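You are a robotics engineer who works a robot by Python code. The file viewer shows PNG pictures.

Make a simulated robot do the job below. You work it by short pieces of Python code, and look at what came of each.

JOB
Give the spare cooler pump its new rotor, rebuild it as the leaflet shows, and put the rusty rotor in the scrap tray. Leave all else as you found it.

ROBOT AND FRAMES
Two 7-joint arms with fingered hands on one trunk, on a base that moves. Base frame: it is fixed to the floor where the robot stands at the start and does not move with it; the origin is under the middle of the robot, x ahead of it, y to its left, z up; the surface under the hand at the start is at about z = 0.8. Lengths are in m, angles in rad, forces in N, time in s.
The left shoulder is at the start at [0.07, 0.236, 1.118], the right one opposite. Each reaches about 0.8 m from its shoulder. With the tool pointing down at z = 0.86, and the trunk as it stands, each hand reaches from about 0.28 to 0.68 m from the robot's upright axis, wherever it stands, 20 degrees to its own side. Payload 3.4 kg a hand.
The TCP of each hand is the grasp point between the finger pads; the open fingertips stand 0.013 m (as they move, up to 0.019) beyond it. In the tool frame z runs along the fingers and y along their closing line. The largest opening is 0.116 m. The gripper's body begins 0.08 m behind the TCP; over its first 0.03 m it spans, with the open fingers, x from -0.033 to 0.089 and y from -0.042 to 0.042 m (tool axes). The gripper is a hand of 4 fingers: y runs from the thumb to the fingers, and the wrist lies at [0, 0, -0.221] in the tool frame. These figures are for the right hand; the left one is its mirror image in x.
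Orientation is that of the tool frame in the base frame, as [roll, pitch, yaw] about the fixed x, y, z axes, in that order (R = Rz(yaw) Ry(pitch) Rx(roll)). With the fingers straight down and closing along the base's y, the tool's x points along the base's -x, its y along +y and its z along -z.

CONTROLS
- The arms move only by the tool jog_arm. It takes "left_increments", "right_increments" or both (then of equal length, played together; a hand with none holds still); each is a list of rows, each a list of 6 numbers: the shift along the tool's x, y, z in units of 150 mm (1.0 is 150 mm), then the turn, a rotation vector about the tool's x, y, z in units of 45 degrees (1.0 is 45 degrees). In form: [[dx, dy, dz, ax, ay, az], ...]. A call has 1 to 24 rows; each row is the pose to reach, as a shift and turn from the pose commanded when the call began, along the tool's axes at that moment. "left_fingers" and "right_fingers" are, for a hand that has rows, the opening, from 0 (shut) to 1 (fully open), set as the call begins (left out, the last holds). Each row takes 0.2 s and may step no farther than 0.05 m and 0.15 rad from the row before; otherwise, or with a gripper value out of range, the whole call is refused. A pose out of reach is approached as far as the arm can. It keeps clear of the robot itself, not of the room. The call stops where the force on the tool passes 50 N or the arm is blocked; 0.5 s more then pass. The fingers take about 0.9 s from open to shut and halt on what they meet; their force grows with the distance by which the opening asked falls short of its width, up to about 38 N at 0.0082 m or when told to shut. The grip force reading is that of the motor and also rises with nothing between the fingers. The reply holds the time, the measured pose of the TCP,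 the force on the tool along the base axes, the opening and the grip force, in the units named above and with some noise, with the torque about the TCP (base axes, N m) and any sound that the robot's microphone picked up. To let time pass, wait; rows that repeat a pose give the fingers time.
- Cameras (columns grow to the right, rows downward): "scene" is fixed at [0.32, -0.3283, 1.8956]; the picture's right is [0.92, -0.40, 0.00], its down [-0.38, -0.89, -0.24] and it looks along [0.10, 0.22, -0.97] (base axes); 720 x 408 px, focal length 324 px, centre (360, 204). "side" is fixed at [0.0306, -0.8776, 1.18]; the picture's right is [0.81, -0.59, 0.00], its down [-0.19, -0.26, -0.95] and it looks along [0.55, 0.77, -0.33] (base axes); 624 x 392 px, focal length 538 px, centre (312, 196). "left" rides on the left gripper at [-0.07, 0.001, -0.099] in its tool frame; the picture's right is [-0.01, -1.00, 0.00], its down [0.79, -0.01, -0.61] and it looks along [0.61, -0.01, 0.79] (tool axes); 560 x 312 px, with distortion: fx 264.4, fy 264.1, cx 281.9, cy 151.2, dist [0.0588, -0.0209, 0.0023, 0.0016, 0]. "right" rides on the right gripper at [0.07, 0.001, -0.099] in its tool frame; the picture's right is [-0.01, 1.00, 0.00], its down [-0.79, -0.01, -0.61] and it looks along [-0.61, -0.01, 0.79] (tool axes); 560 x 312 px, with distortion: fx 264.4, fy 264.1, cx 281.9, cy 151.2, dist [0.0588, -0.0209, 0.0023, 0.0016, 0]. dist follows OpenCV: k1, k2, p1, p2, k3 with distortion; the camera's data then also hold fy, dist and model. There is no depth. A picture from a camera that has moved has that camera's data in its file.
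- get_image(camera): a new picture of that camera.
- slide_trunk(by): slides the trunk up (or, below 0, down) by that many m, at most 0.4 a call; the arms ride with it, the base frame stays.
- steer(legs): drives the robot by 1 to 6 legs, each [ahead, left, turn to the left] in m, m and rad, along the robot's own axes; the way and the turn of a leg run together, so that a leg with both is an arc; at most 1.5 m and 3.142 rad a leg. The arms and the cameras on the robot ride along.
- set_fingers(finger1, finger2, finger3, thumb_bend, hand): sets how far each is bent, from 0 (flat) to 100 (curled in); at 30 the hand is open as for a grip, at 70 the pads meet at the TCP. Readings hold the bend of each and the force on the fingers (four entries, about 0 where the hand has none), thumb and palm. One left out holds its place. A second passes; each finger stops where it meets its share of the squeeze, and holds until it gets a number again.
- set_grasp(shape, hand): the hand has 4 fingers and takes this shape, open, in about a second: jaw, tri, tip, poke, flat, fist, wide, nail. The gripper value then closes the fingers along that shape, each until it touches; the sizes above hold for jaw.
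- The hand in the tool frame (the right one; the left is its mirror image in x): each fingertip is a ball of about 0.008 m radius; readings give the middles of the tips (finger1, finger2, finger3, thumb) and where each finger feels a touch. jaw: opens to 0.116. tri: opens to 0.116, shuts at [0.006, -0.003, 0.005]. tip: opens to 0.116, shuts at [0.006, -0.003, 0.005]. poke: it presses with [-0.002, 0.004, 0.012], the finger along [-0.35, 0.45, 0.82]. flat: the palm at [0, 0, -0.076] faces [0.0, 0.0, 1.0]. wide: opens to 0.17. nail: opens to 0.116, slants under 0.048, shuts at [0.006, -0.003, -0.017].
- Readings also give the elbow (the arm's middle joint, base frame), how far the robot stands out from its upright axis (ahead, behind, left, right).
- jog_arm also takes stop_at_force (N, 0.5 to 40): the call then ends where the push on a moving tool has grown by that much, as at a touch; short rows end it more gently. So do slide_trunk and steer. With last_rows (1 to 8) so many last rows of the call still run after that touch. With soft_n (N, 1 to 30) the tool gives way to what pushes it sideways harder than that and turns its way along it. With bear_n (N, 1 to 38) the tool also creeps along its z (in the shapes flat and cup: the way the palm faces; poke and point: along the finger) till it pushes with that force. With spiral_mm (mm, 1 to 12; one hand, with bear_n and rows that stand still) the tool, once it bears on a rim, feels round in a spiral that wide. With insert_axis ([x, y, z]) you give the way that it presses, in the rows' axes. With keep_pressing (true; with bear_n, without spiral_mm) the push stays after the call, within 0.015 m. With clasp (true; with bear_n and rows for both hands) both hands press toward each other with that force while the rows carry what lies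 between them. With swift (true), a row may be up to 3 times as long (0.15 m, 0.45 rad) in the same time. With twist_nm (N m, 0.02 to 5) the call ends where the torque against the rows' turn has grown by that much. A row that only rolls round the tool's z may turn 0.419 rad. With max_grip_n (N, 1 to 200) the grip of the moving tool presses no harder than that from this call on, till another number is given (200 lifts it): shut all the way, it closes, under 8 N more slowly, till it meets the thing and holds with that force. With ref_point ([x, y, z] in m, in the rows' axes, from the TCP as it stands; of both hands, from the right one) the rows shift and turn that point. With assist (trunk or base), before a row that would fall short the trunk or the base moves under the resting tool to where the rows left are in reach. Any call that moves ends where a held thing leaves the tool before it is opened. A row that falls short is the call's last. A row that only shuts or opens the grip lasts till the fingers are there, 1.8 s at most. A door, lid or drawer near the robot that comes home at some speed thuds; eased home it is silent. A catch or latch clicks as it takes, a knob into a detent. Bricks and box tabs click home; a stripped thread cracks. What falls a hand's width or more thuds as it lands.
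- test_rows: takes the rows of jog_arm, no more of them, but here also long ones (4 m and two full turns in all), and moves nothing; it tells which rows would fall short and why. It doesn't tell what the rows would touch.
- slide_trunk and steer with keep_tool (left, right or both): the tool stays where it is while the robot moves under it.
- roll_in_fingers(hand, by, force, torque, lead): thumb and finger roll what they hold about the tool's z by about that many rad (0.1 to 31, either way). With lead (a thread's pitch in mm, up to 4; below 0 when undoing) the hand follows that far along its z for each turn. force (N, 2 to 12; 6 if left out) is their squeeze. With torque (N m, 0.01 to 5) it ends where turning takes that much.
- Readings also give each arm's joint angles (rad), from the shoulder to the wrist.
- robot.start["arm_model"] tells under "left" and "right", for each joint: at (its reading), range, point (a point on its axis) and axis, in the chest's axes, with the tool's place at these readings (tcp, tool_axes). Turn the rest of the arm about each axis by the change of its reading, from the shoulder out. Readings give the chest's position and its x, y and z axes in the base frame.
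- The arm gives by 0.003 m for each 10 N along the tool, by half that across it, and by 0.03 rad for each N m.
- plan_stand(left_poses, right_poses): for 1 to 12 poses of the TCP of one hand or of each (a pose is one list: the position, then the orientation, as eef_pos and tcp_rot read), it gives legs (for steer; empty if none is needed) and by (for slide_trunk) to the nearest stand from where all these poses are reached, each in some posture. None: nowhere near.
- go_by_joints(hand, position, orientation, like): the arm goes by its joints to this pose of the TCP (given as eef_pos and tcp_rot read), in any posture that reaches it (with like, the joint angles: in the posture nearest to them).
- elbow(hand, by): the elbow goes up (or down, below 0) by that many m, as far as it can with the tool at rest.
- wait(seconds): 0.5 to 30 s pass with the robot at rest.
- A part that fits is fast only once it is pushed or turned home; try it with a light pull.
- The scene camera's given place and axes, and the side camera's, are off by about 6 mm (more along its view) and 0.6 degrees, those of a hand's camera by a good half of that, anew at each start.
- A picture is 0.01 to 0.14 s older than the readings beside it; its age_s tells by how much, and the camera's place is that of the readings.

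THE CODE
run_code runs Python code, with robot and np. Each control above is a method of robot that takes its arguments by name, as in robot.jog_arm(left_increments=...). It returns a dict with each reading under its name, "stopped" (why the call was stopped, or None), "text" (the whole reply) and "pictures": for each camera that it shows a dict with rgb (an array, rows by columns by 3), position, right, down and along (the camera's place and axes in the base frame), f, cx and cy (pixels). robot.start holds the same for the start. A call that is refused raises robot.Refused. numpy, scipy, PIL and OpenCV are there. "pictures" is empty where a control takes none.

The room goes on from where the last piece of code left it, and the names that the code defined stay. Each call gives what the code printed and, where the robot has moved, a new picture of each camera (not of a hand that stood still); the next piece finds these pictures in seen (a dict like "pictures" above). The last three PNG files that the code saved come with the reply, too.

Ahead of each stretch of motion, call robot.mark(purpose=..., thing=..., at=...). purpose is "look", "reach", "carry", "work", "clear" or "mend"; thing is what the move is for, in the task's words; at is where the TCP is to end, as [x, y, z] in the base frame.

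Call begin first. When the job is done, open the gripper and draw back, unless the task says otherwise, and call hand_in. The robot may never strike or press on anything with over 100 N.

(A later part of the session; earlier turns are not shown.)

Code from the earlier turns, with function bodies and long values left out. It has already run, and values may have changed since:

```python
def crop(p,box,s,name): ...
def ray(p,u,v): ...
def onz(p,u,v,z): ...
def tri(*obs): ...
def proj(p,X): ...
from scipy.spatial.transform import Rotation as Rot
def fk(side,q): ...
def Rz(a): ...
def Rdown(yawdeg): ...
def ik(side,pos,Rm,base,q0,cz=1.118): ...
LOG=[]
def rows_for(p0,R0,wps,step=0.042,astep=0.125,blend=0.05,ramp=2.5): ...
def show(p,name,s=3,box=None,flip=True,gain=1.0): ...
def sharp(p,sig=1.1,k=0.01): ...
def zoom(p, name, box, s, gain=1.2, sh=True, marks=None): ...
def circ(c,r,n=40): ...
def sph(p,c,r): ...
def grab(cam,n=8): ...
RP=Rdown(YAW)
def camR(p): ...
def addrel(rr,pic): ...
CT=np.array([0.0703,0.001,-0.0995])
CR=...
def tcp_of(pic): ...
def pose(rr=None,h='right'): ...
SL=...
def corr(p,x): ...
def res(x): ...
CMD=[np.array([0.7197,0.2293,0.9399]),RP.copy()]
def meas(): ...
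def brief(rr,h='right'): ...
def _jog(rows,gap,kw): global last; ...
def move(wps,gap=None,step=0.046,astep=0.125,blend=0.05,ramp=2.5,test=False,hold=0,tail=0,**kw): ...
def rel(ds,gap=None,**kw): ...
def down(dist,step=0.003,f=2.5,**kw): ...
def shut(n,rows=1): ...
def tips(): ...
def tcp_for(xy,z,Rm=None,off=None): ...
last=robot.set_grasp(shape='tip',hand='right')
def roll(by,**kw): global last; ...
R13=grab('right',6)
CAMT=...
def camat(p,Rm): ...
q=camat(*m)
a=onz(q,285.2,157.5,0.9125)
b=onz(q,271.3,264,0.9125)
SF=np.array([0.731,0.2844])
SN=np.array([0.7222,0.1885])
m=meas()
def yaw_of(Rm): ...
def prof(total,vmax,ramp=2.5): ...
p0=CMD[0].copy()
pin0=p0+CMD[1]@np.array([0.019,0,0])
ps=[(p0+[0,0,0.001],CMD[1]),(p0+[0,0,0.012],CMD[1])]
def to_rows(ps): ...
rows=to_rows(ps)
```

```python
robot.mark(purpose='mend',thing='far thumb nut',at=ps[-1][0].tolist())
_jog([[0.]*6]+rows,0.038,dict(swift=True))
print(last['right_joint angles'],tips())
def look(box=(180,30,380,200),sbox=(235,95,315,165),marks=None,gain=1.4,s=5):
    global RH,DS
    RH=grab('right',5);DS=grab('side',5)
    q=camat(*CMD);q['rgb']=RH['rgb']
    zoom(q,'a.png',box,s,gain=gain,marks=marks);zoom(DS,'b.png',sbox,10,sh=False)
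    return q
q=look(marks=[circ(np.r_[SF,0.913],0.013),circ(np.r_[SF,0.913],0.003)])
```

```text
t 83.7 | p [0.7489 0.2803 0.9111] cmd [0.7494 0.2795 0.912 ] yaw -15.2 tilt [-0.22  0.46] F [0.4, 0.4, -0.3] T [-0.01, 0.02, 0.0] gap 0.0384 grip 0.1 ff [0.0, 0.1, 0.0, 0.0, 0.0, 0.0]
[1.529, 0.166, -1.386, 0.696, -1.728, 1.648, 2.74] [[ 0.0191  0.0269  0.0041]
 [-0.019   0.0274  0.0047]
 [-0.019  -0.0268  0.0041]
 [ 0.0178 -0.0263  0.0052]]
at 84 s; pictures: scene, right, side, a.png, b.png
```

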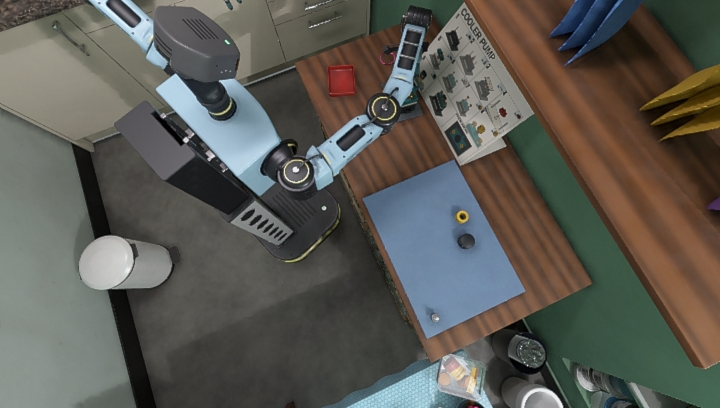

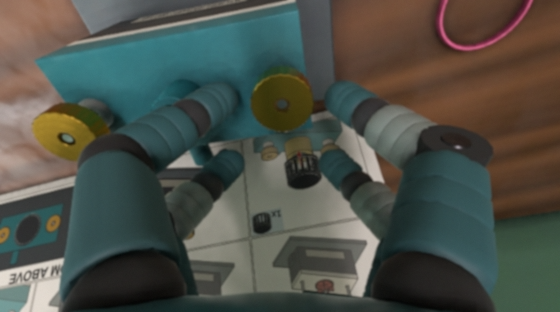

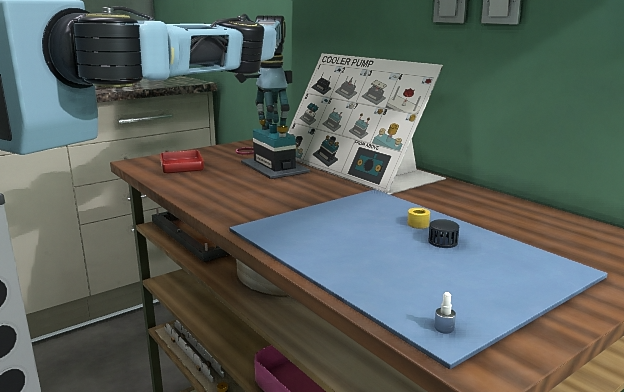

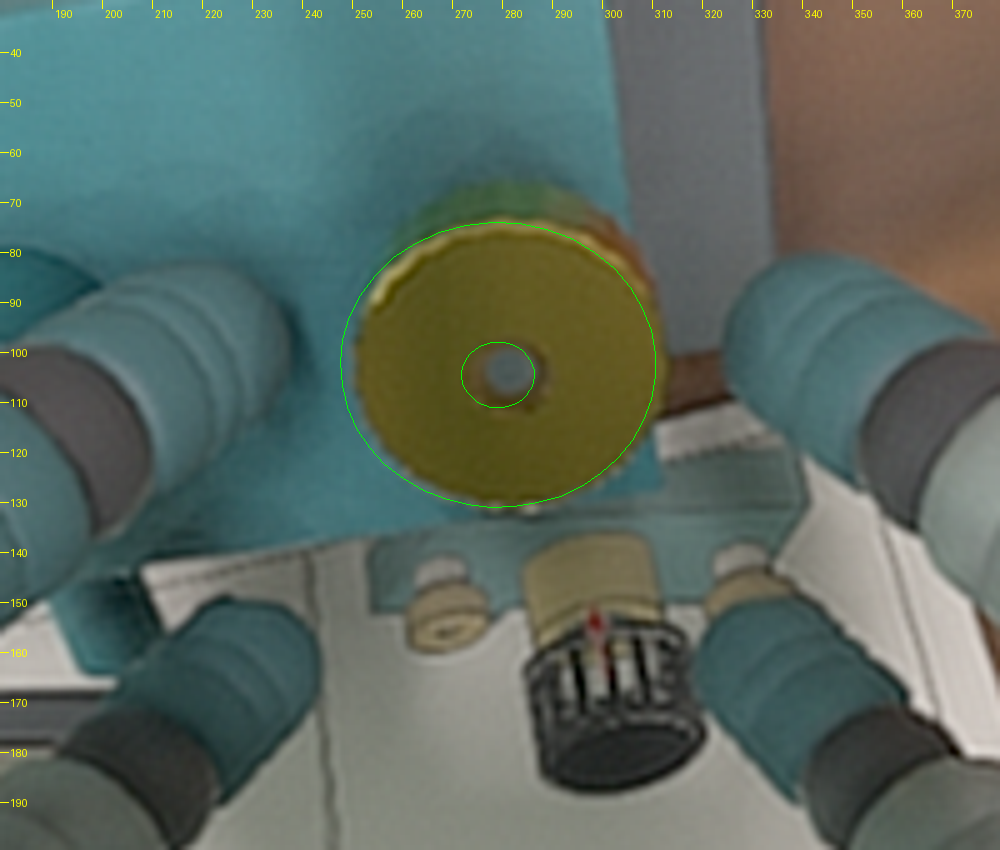

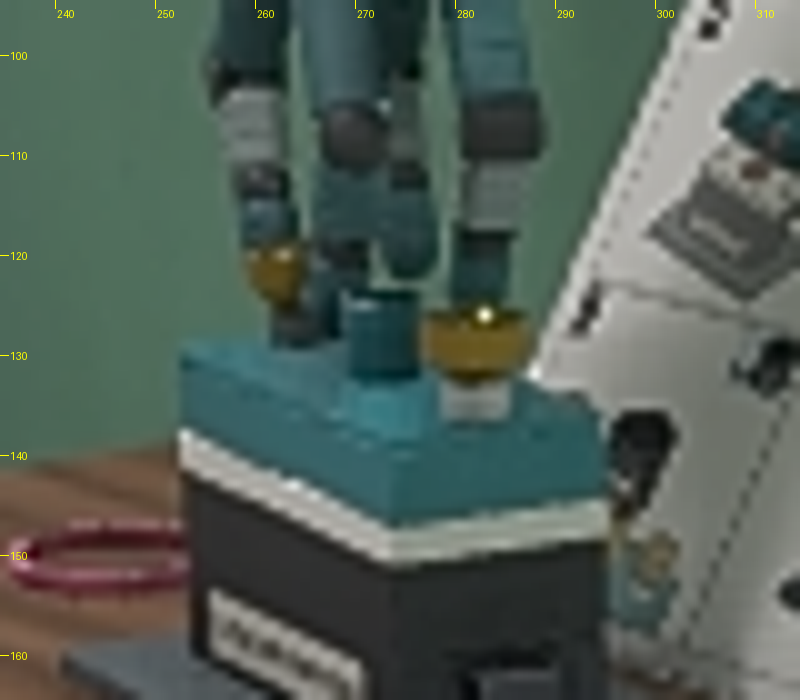

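```python
CMD[1]=meas()[1]
SF=(CMD[0]+CMD[1]@np.array([0.019,0.0006,0]))[:2];print(SF)
ST={'yaw':-15.2}
def turn(xy,z0,z1,y0,y1,vmax=10,off=None,gap=None,pre=0,tail=0,ramp=2.0,**kw):
    ps=[(tcp_for(xy,z0,Rdown(y0),off),Rdown(y0))]*pre
    for s in prof(y1-y0,vmax,ramp):
        y=y0+(y1-y0)*s;ps.append((tcp_for(xy,z0+(z1-z0)*s,Rdown(y),off),Rdown(y)))
    ps+=[ps[-1]]*tail
    assert len(ps)<=24,len(ps)
    if vmax>8.5: kw['swift']=True
    global last
    p0=CMD[0].copy()
    rows=to_rows(ps);a={'right_increments':rows}
    if gap is not None: a['right_fingers']=float(np.clip(gap/0.116,0,1))
    last=robot.jog_arm(**a,**kw);LOG.append(last['text'])
    if last['stopped']:
        m=meas();y=yaw_of(m[1]);lo=min(y0,y1)-20;y=(y-lo)%360+lo;ST['yaw']=y
        s=(y-y0)/(y1-y0);CMD[0]=tcp_for(xy,z0+(z1-z0)*s,Rdown(y),off);CMD[1]=Rdown(y)
    else:
        CMD[0],CMD[1]=ps[-1][0].copy(),ps[-1][1].copy();ST['yaw']=y1
    brief(last);return last
robot.mark(purpose='work',thing='far thumb nut',at=tcp_for(SF,0.912,Rdown(30)).tolist())
rel([tcp_for(SF,0.912,CMD[1])-CMD[0]],gap=0,max_grip_n=14);print(tips())
turn(SF,0.912,0.9121,-15.2,30,vmax=6,twist_nm=0.6)
q=look(box=(20,0,400,200),s=3.5,marks=[circ(np.r_[SF,0.913],0.013),circ(np.r_[SN,0.913],0.013)])
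```

```text
[0.7312 0.285 ]
t 85.1 | p [0.7506 0.2808 0.9123] cmd [0.7495 0.2801 0.9119] yaw -14.9 tilt [-0.07  0.36] F [-0.3, -0.6, -0.7] T [0.03, 0.01, -0.01] gap 0.0234 grip 6.6 ff [0.0, 0.0, 0.1, 0.0, 0.1, 0.1]
[[ 0.019   0.0213  0.0037]
 [-0.0188  0.0139  0.0034]
 [-0.0187 -0.012   0.0037]
 [ 0.0176 -0.0208  0.004 ]]
t 87.4 | p [0.748  0.2957 0.9111] cmd [0.7476 0.2945 0.9121] yaw 30.0 tilt [-0.08 -0.34] F [-1.2, -1.4, 0.2] T [-0.01, 0.04, -0.04] gap 0.0118 grip 13.6 ff [12.3, 0.0, 0.1, 0.1, 12.5, 0.0]
   > right_touch: [[0.0176, 0.0115, 0.0039], -, -, [0.0181, -0.012, 0.0044]]
at 87 s; pictures: scene, right, side, a.png, b.png
```

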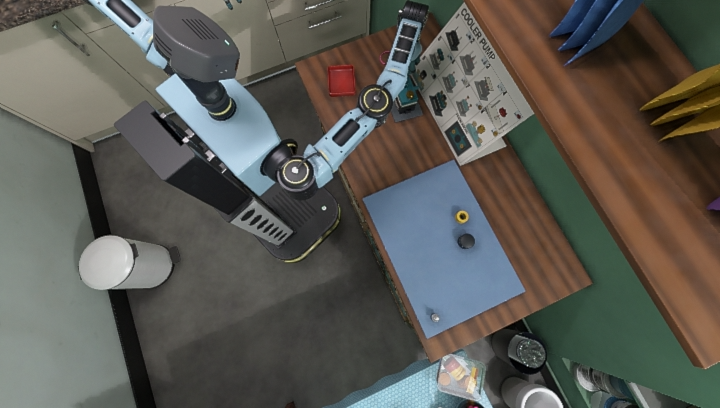

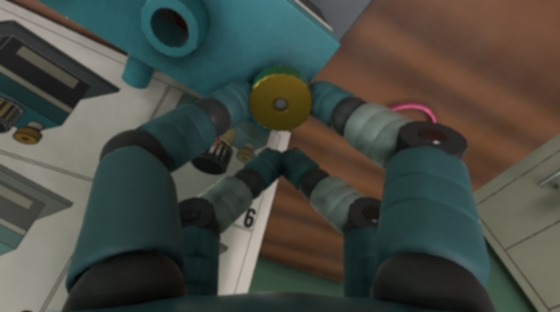

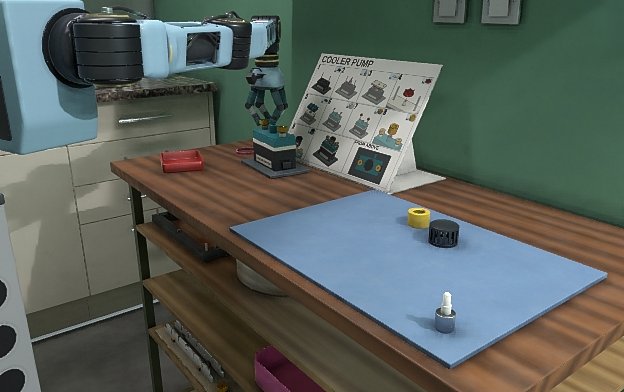

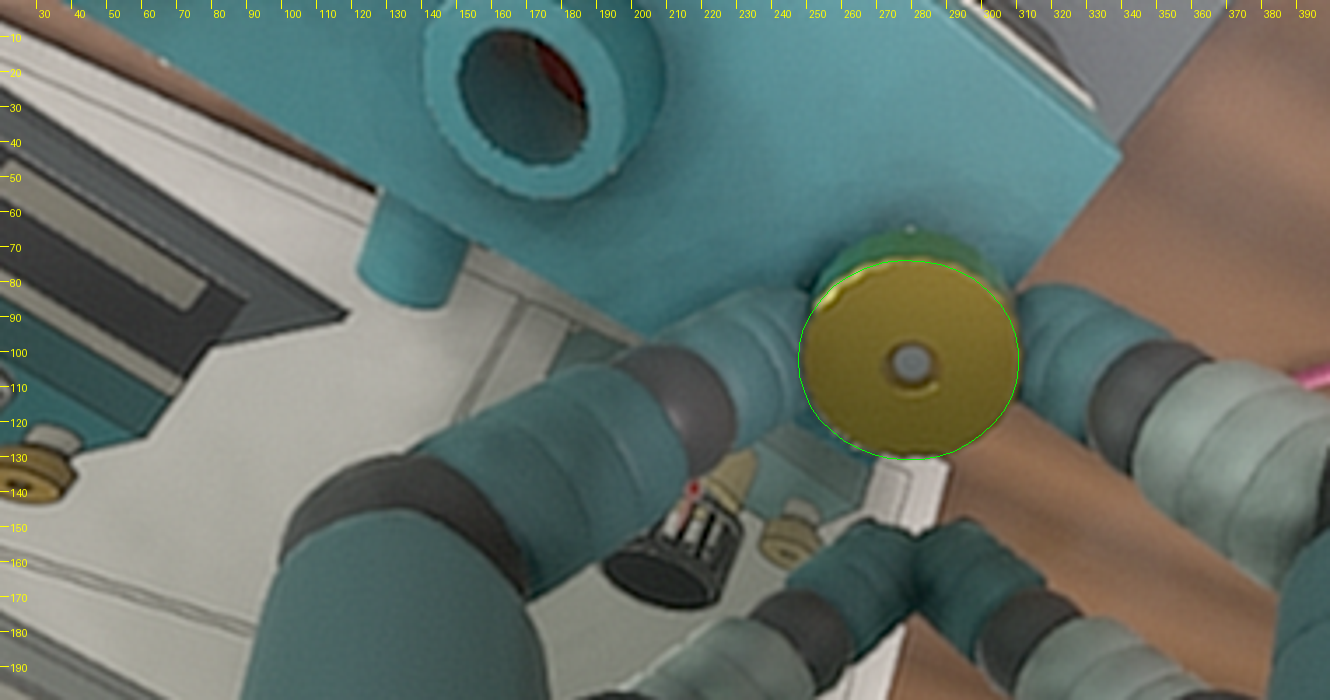

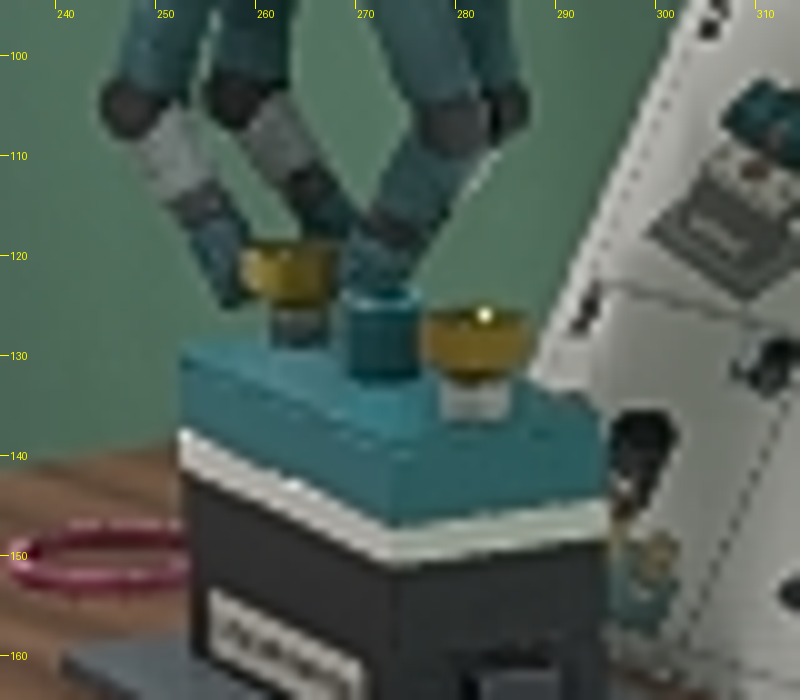

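```python
turn(SF,0.9121,0.9126,30,195,vmax=8.4,tail=2)
print(tips())
q=look(box=(140,0,460,200),s=4,marks=[circ(np.r_[SF,0.913],0.013),circ(np.r_[SN,0.913],0.013)])
```

```text
t 92.1 | p [0.7115 0.2801 0.9122] cmd [0.7128 0.2801 0.9126] yaw -164.8 tilt [ 0.04 -0.28] F [-2.7, 1.3, -0.4] T [0.04, 0.06, -0.02] gap 0.0117 grip 14.2 ff [12.4, 0.0, 0.1, 0.1, 13.9, 0.1]
   > right_mean force: [-1.92, 1.19, 0.04]
   > right_touch: [[0.019, 0.0122, 0.004], -, -, [0.0181, -0.0116, 0.0036]]
[[ 0.0192  0.0171  0.0033]
 [-0.0191  0.0057  0.0056]
 [-0.019  -0.0052  0.0048]
 [ 0.0177 -0.0165  0.0043]]
at 92 s; pictures: scene, right, side, a.png, b.png
```

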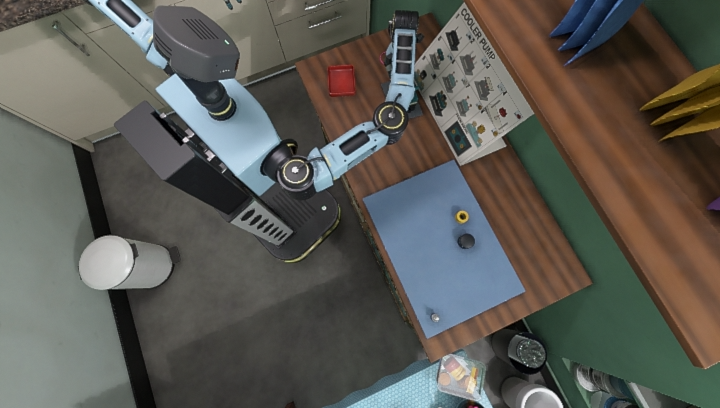

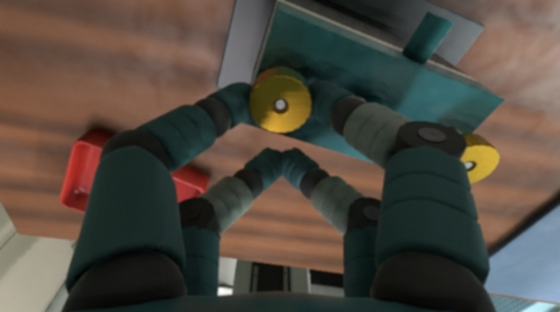

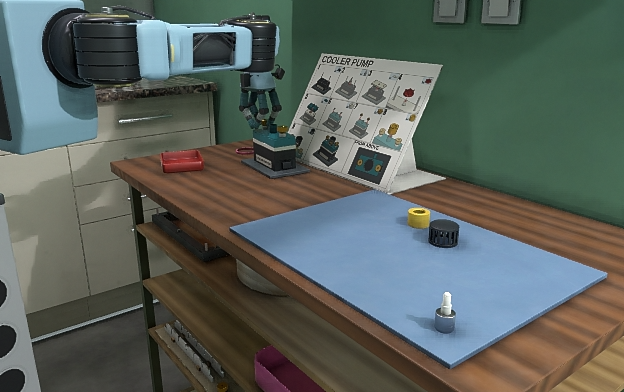

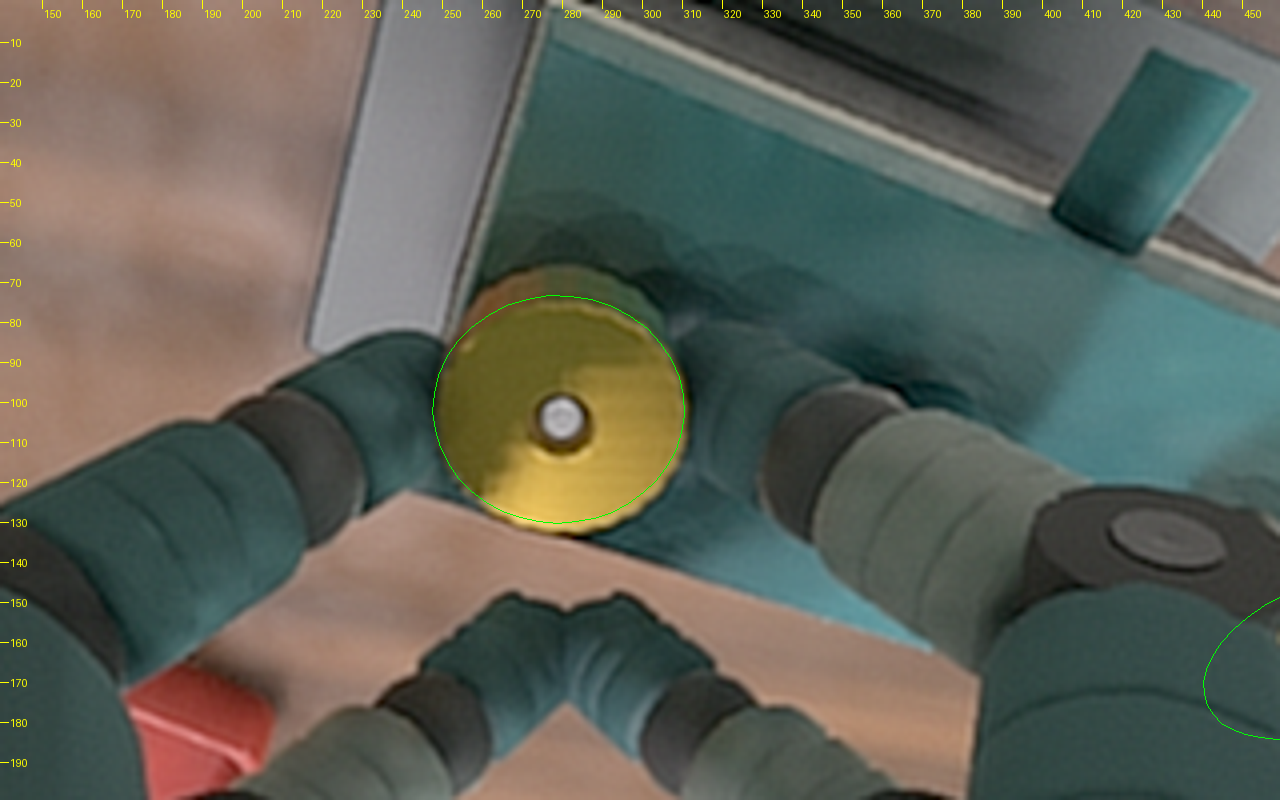

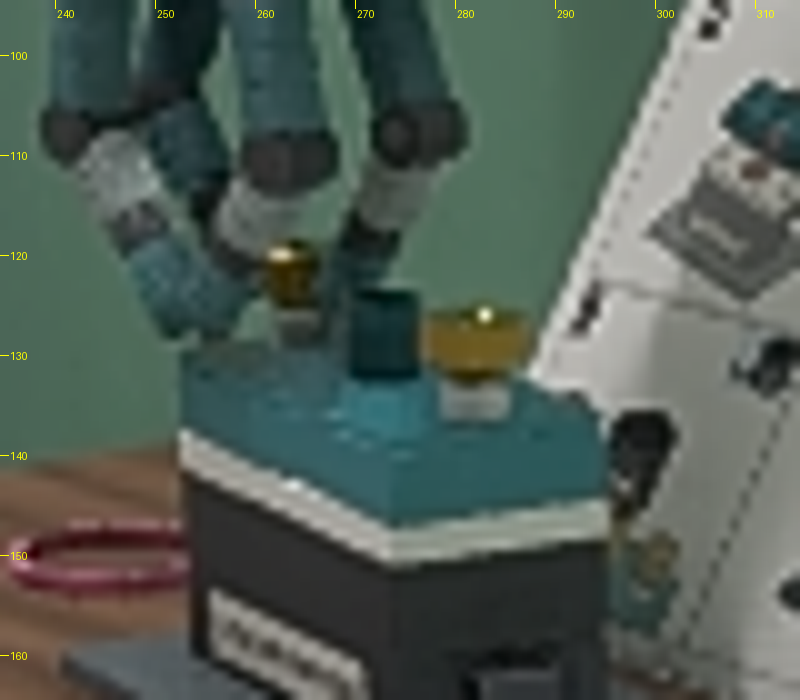

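```python
SF=SF+[-0.0005,0.0]
def cycle(xy,z,y0,y1,dz,off=None,n=10,**kw):
    turn(xy,CMD[0][2],z,ST['yaw'],y0,vmax=21,off=off,gap=0.036,pre=1)
    turn(xy,z,z+dz,y0,y1,vmax=10.6,off=off,gap=0,pre=1,tail=2,max_grip_n=n,**kw)
    return last.get('right_mean force',last['right_ft_force'])
F=cycle(SF,0.9128,-15,195,0.002)
q=look(box=(140,0,460,200),s=4,marks=[circ(np.r_[SF,0.914],0.013)])
```

```text
t 96.1 | p [0.75   0.2801 0.9123] cmd [0.749  0.2801 0.9128] yaw -15.0 tilt [ 0.06 -0.11] F [0.0, -0.7, 0.1] T [-0.01, -0.02, -0.04] gap 0.0359 grip 0.1 ff [0.0, 0.0, 0.0, 0.1, 0.0, 0.1]
t 101.6 | p [0.7128 0.2815 0.9132] cmd [0.7123 0.2801 0.9148] yaw -164.8 tilt [ 0.13 -0.34] F [-0.3, 0.3, 0.9] T [0.0, 0.01, -0.02] gap 0.0135 grip 10.0 ff [9.2, 0.0, 0.0, 0.0, 8.8, 0.1]
   > right_mean force: [-0.81, 0.13, -0.18]
   > right_touch: [[0.0187, 0.0121, 0.0042], -, -, [0.0175, -0.0113, 0.0038]]
at 102 s; pictures: scene, side, a.png, b.png
```

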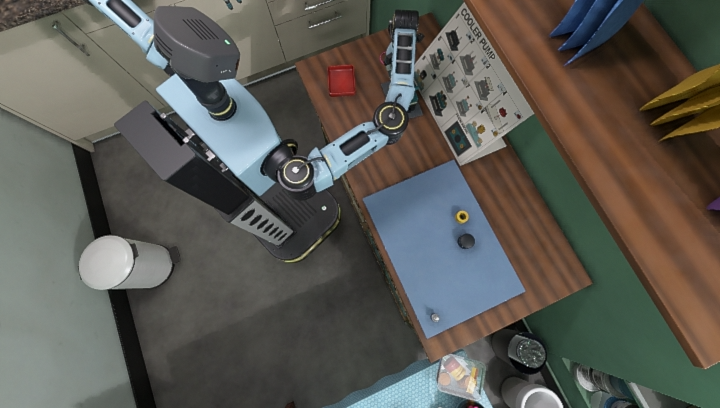

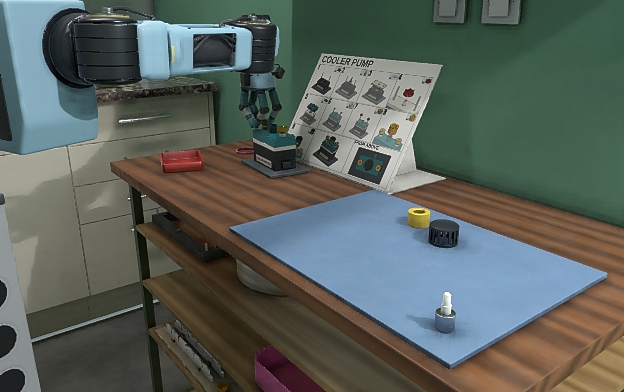

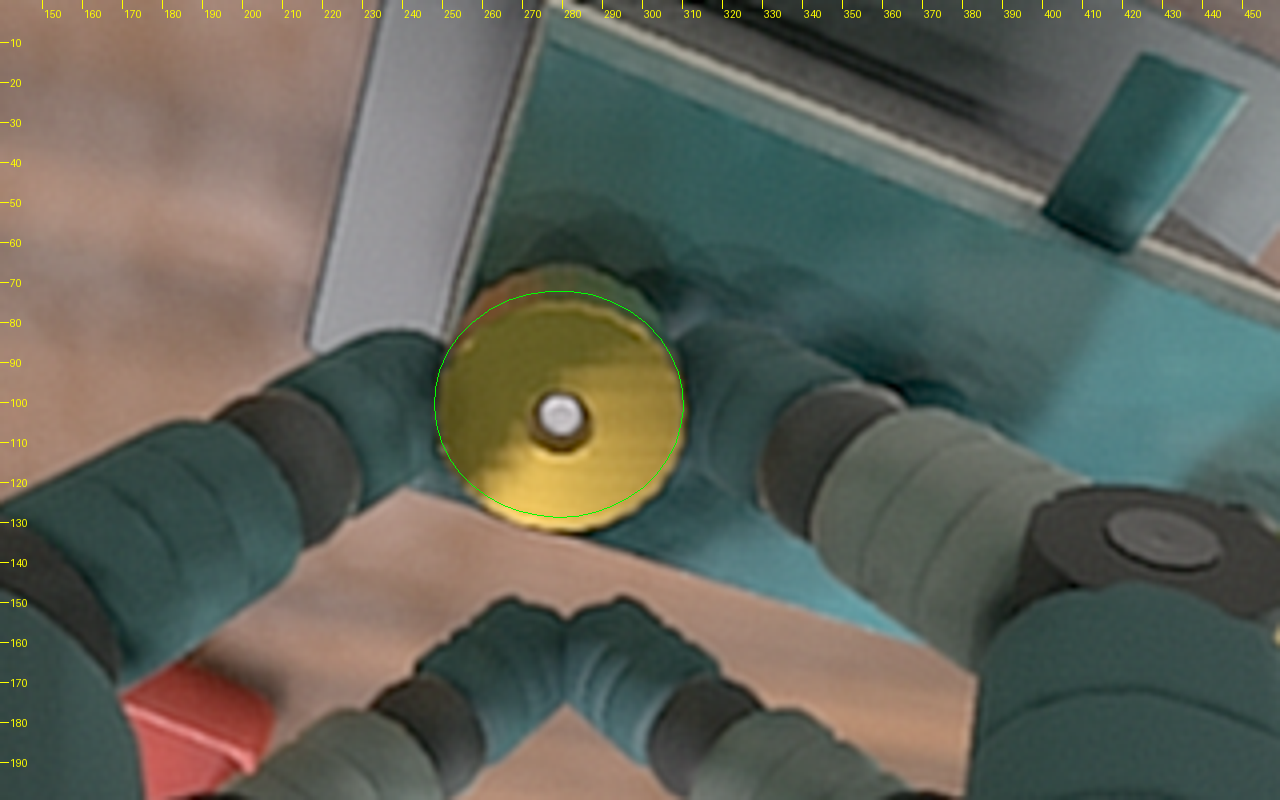

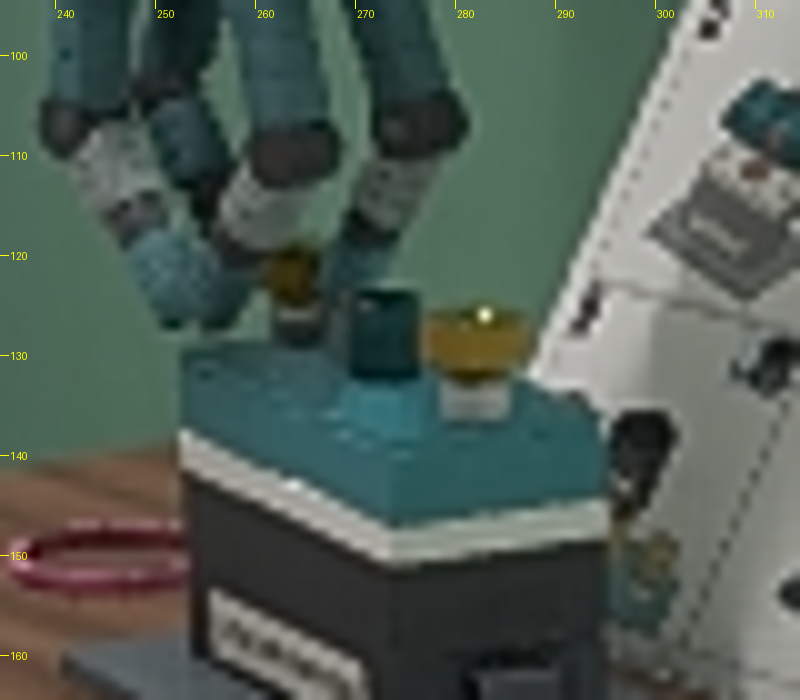

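```python
import io,contextlib
def quiet(f,*a,**k):
    with contextlib.redirect_stdout(io.StringIO()): return f(*a,**k)
def stroke_pull(xy,z,y0,y1,off=None,n=10,pitch=0.001,pull=0.003):
    global last
    ps=[(CMD[0].copy(),CMD[1].copy())];dz=pitch*(y1-y0)/360
    for s in prof(y1-y0,11.1,2.0):
        y=y0+(y1-y0)*s;ps.append((tcp_for(xy,z+dz*s,Rdown(y),off),Rdown(y)))
    ps+=[(ps[-1][0]+[0,0,pull],ps[-1][1])]*3
    assert len(ps)<=24,len(ps)
    last=robot.jog_arm(right_increments=to_rows(ps),right_fingers=0,max_grip_n=n,swift=True);LOG.append(last['text'])
    if last['stopped']: print('STOP',last['stopped']);return None,z
    CMD[0],CMD[1]=ps[-1][0].copy(),ps[-1][1].copy();ST['yaw']=y1
    F=last['right_mean force'];print('t',last['time'],'z %.4f'%(z+dz),'F',F,last['right_ft_force'],'meas',meas()[0],'ff',last['right_finger forces'],[l for l in last['text'].split('\n') if 'heard' in l])
    return F,z+dz
def unscrew(xy,z,y0,y1,k,off=None,thr=-1.2):
    for i in range(k):
        quiet(turn,xy,CMD[0][2],z,ST['yaw'],y0,vmax=21,off=off,gap=0.036,pre=1)
        if last['stopped']: print('STOP',last['stopped']);break
        F,z=stroke_pull(xy,z,y0,y1,off)
        if F is None or F[2]>thr or np.hypot(F[0],F[1])>4: break
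    return z
zF=unscrew(SF,0.9132,-15,195,1)
q=look(box=(200,40,360,170),s=6,marks=[circ(np.r_[SF,0.915],0.013)])
```

```text
t 110.8 z 0.9138 F [-1.29, -0.19, -3.85] [-2.1, -0.3, -4.2] meas [0.7124 0.2799 0.9142] ff [9.5, 0.0, 0.0, 0.0, 9.3, 0.1] []
at 111 s; pictures: scene, side, a.png, b.png
```

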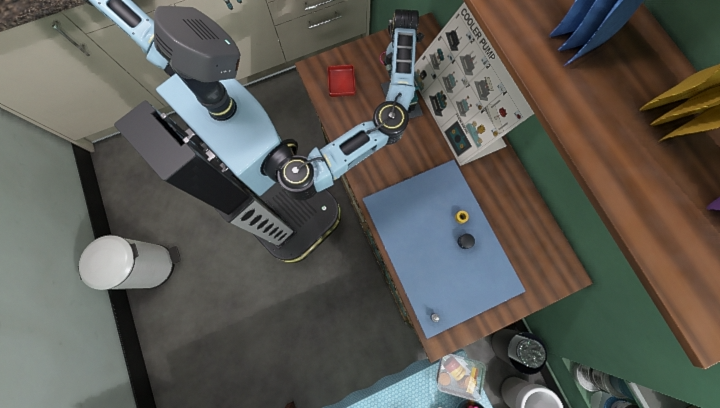

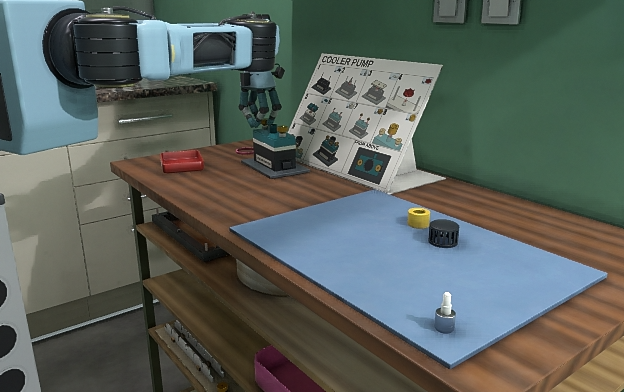

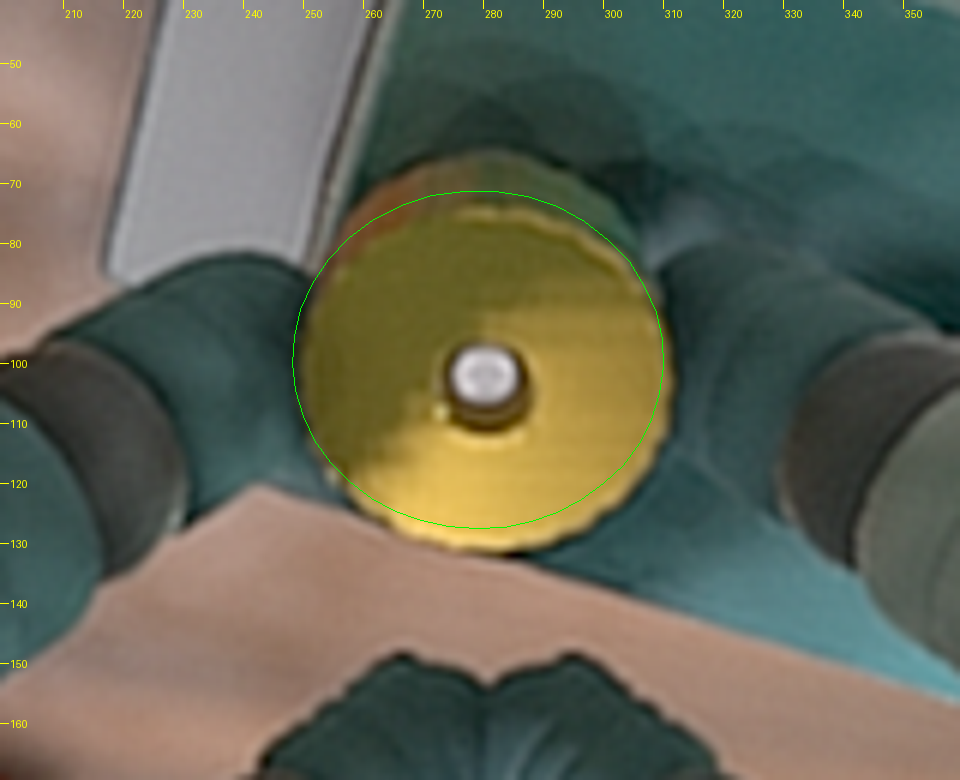

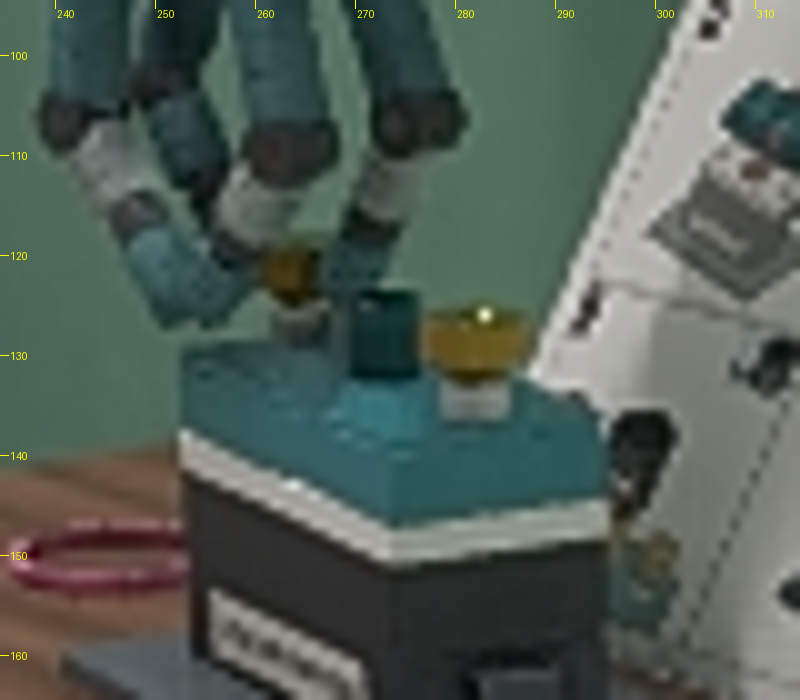

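```python
zF=unscrew(SF,zF,-15,195,3)
q=look(box=(200,40,360,170),s=6,marks=[circ(np.r_[SF,0.915],0.013)])
```

```text
t 121.0 z 0.9144 F [-1.18, 0.07, -4.79] [-1.4, 0.2, -6.2] meas [0.7124 0.2809 0.9152] ff [7.2, 0.1, 0.0, 0.0, 7.8, 0.1] []
t 131.2 z 0.9150 F [-0.73, 0.92, -4.02] [-0.2, -0.1, -6.6] meas [0.7124 0.2807 0.916 ] ff [7.6, 0.0, 0.1, 0.0, 8.1, 0.1] []
t 141.7 z 0.9155 F [-0.13, -0.74, 0.3] [-0.5, -0.1, -0.9] meas [0.712  0.2802 0.9182] ff [3.3, 0.0, 0.1, 0.0, 3.3, 0.1] []
at 142 s; pictures: scene, right, side, a.png, b.png
```

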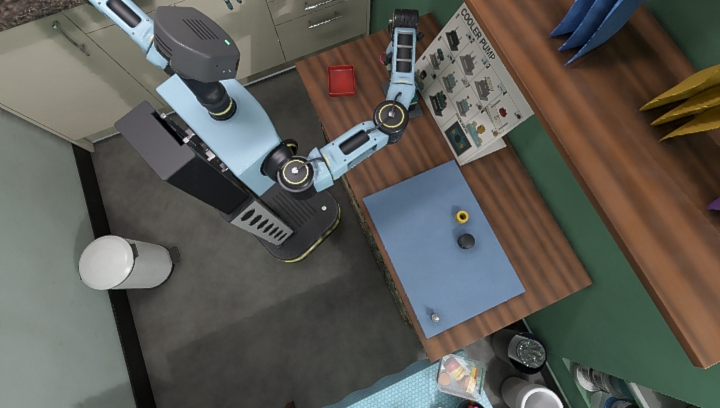

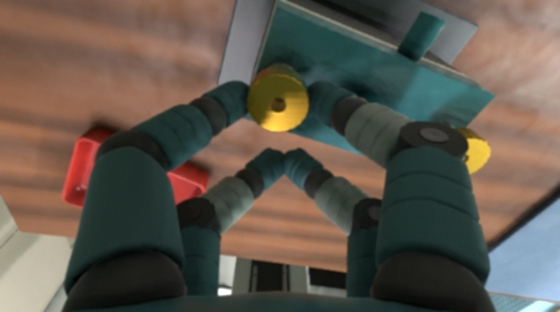

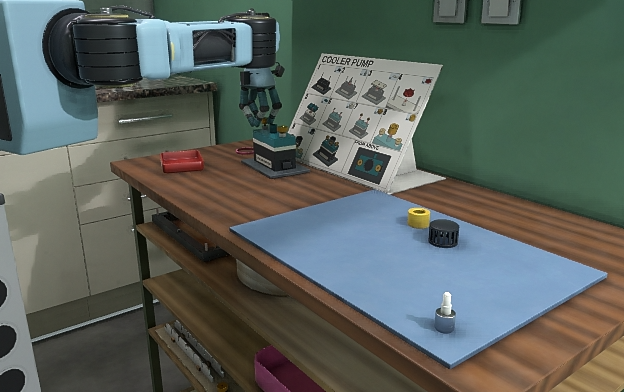

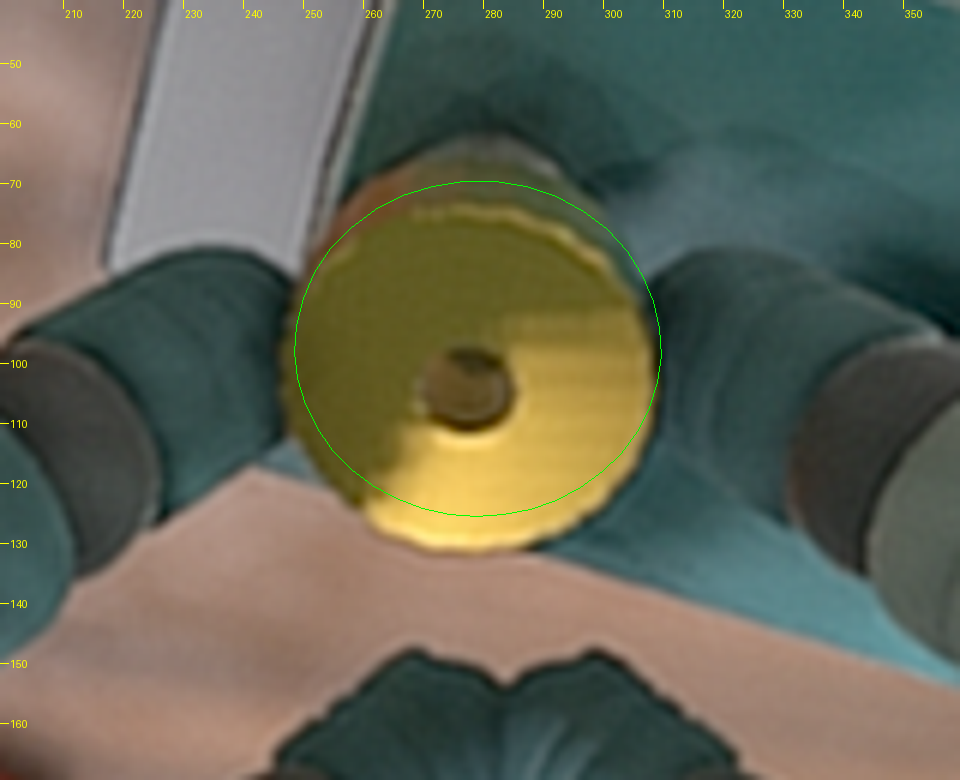

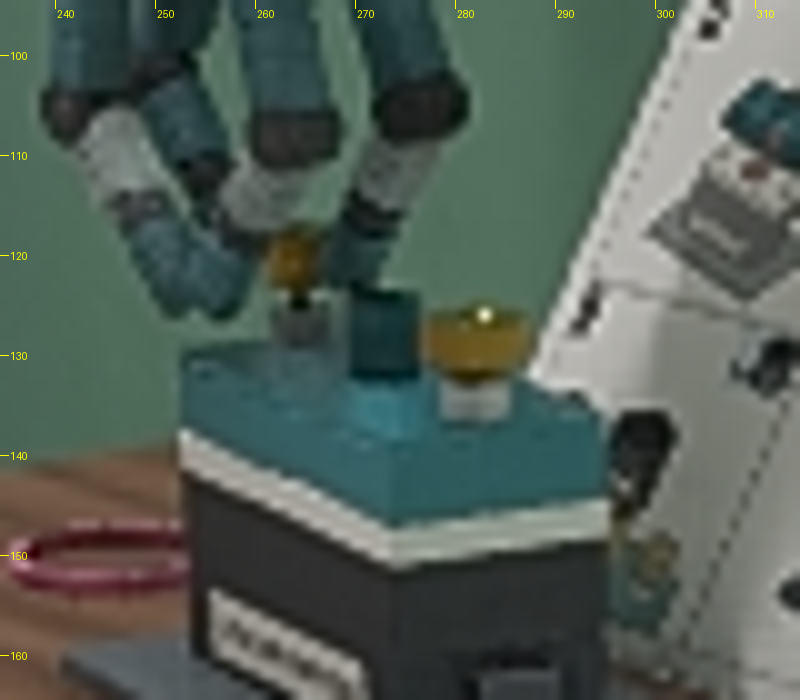

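```python
print(last['right_gripper_force'],tips())
SL.update({'nutF':(0.635,-0.185),'nutN':(0.72,-0.172),'spF':(0.635,-0.105),'spN':(0.72,-0.095)})
def move(wps,gap=None,step=0.046,astep=0.135,blend=0.05,ramp=2.5,test=False,hold=0,tail=0,**kw):
    rows=[[0.]*6]*hold+rows_for(CMD[0],CMD[1],wps,step,astep,blend,ramp)
    rows+=[rows[-1]]*tail
    if test:
        print(len(rows),robot.test_rows(right_increments=rows)['text']);return
    assert len(rows)<=24,len(rows)
    r_=_jog(rows,gap,kw);ST['yaw']=(yaw_of(CMD[1])+40)%360-40;return r_
p=CMD[0].copy();t=tcp_for(SL['nutF'],0.826)
robot.mark(purpose='carry',thing='far thumb nut',at=t.tolist())
rel([(0,0,z) for z in (0.004,0.010,0.017)],stop_at_force=5)
if not last['stopped']:
    move([((p[0],p[1],0.965),Rdown(195),0.015),((t[0],t[1]+0.03,0.93),RP,0.07),((t[0],t[1],0.87),RP,0.03),(t,RP)])
q=look(box=(200,40,360,190),s=6,sbox=(235,95,395,215))
```

```text
4.8 [[ 0.0189  0.0179  0.0042]
 [-0.0193  0.0069  0.0033]
 [-0.0193 -0.004   0.0049]
 [ 0.0196 -0.0186  0.0046]]
t 142.8 | p [0.7123 0.2817 0.9362] cmd [0.7123 0.2801 0.9355] yaw -164.7 tilt [ 0.43 -0.16] F [-0.6, 0.7, 0.3] T [0.02, -0.01, 0.01] gap 0.0145 grip 4.4 ff [3.4, 0.0, 0.0, 0.1, 3.4, 0.0]
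   > right_touch: [[0.0179, 0.0112, 0.0041], -, -, [0.0198, -0.0123, 0.0039]]
t 147.9 | p [ 0.6371 -0.1665  0.8273] cmd [ 0.6356 -0.166   0.826 ] yaw 88.4 tilt [ 0.18 -0.21] F [-0.7, 0.9, -1.0] T [0.01, 0.02, 0.0] gap 0.0145 grip 4.7 ff [3.6, 0.0, 0.1, 0.0, 3.5, 0.0]
   > right_touch: [[0.0173, 0.0108, 0.0038], -, -, [0.0189, -0.0131, 0.0043]]
at 148 s; pictures: scene, right, side, a.png, b.png
```

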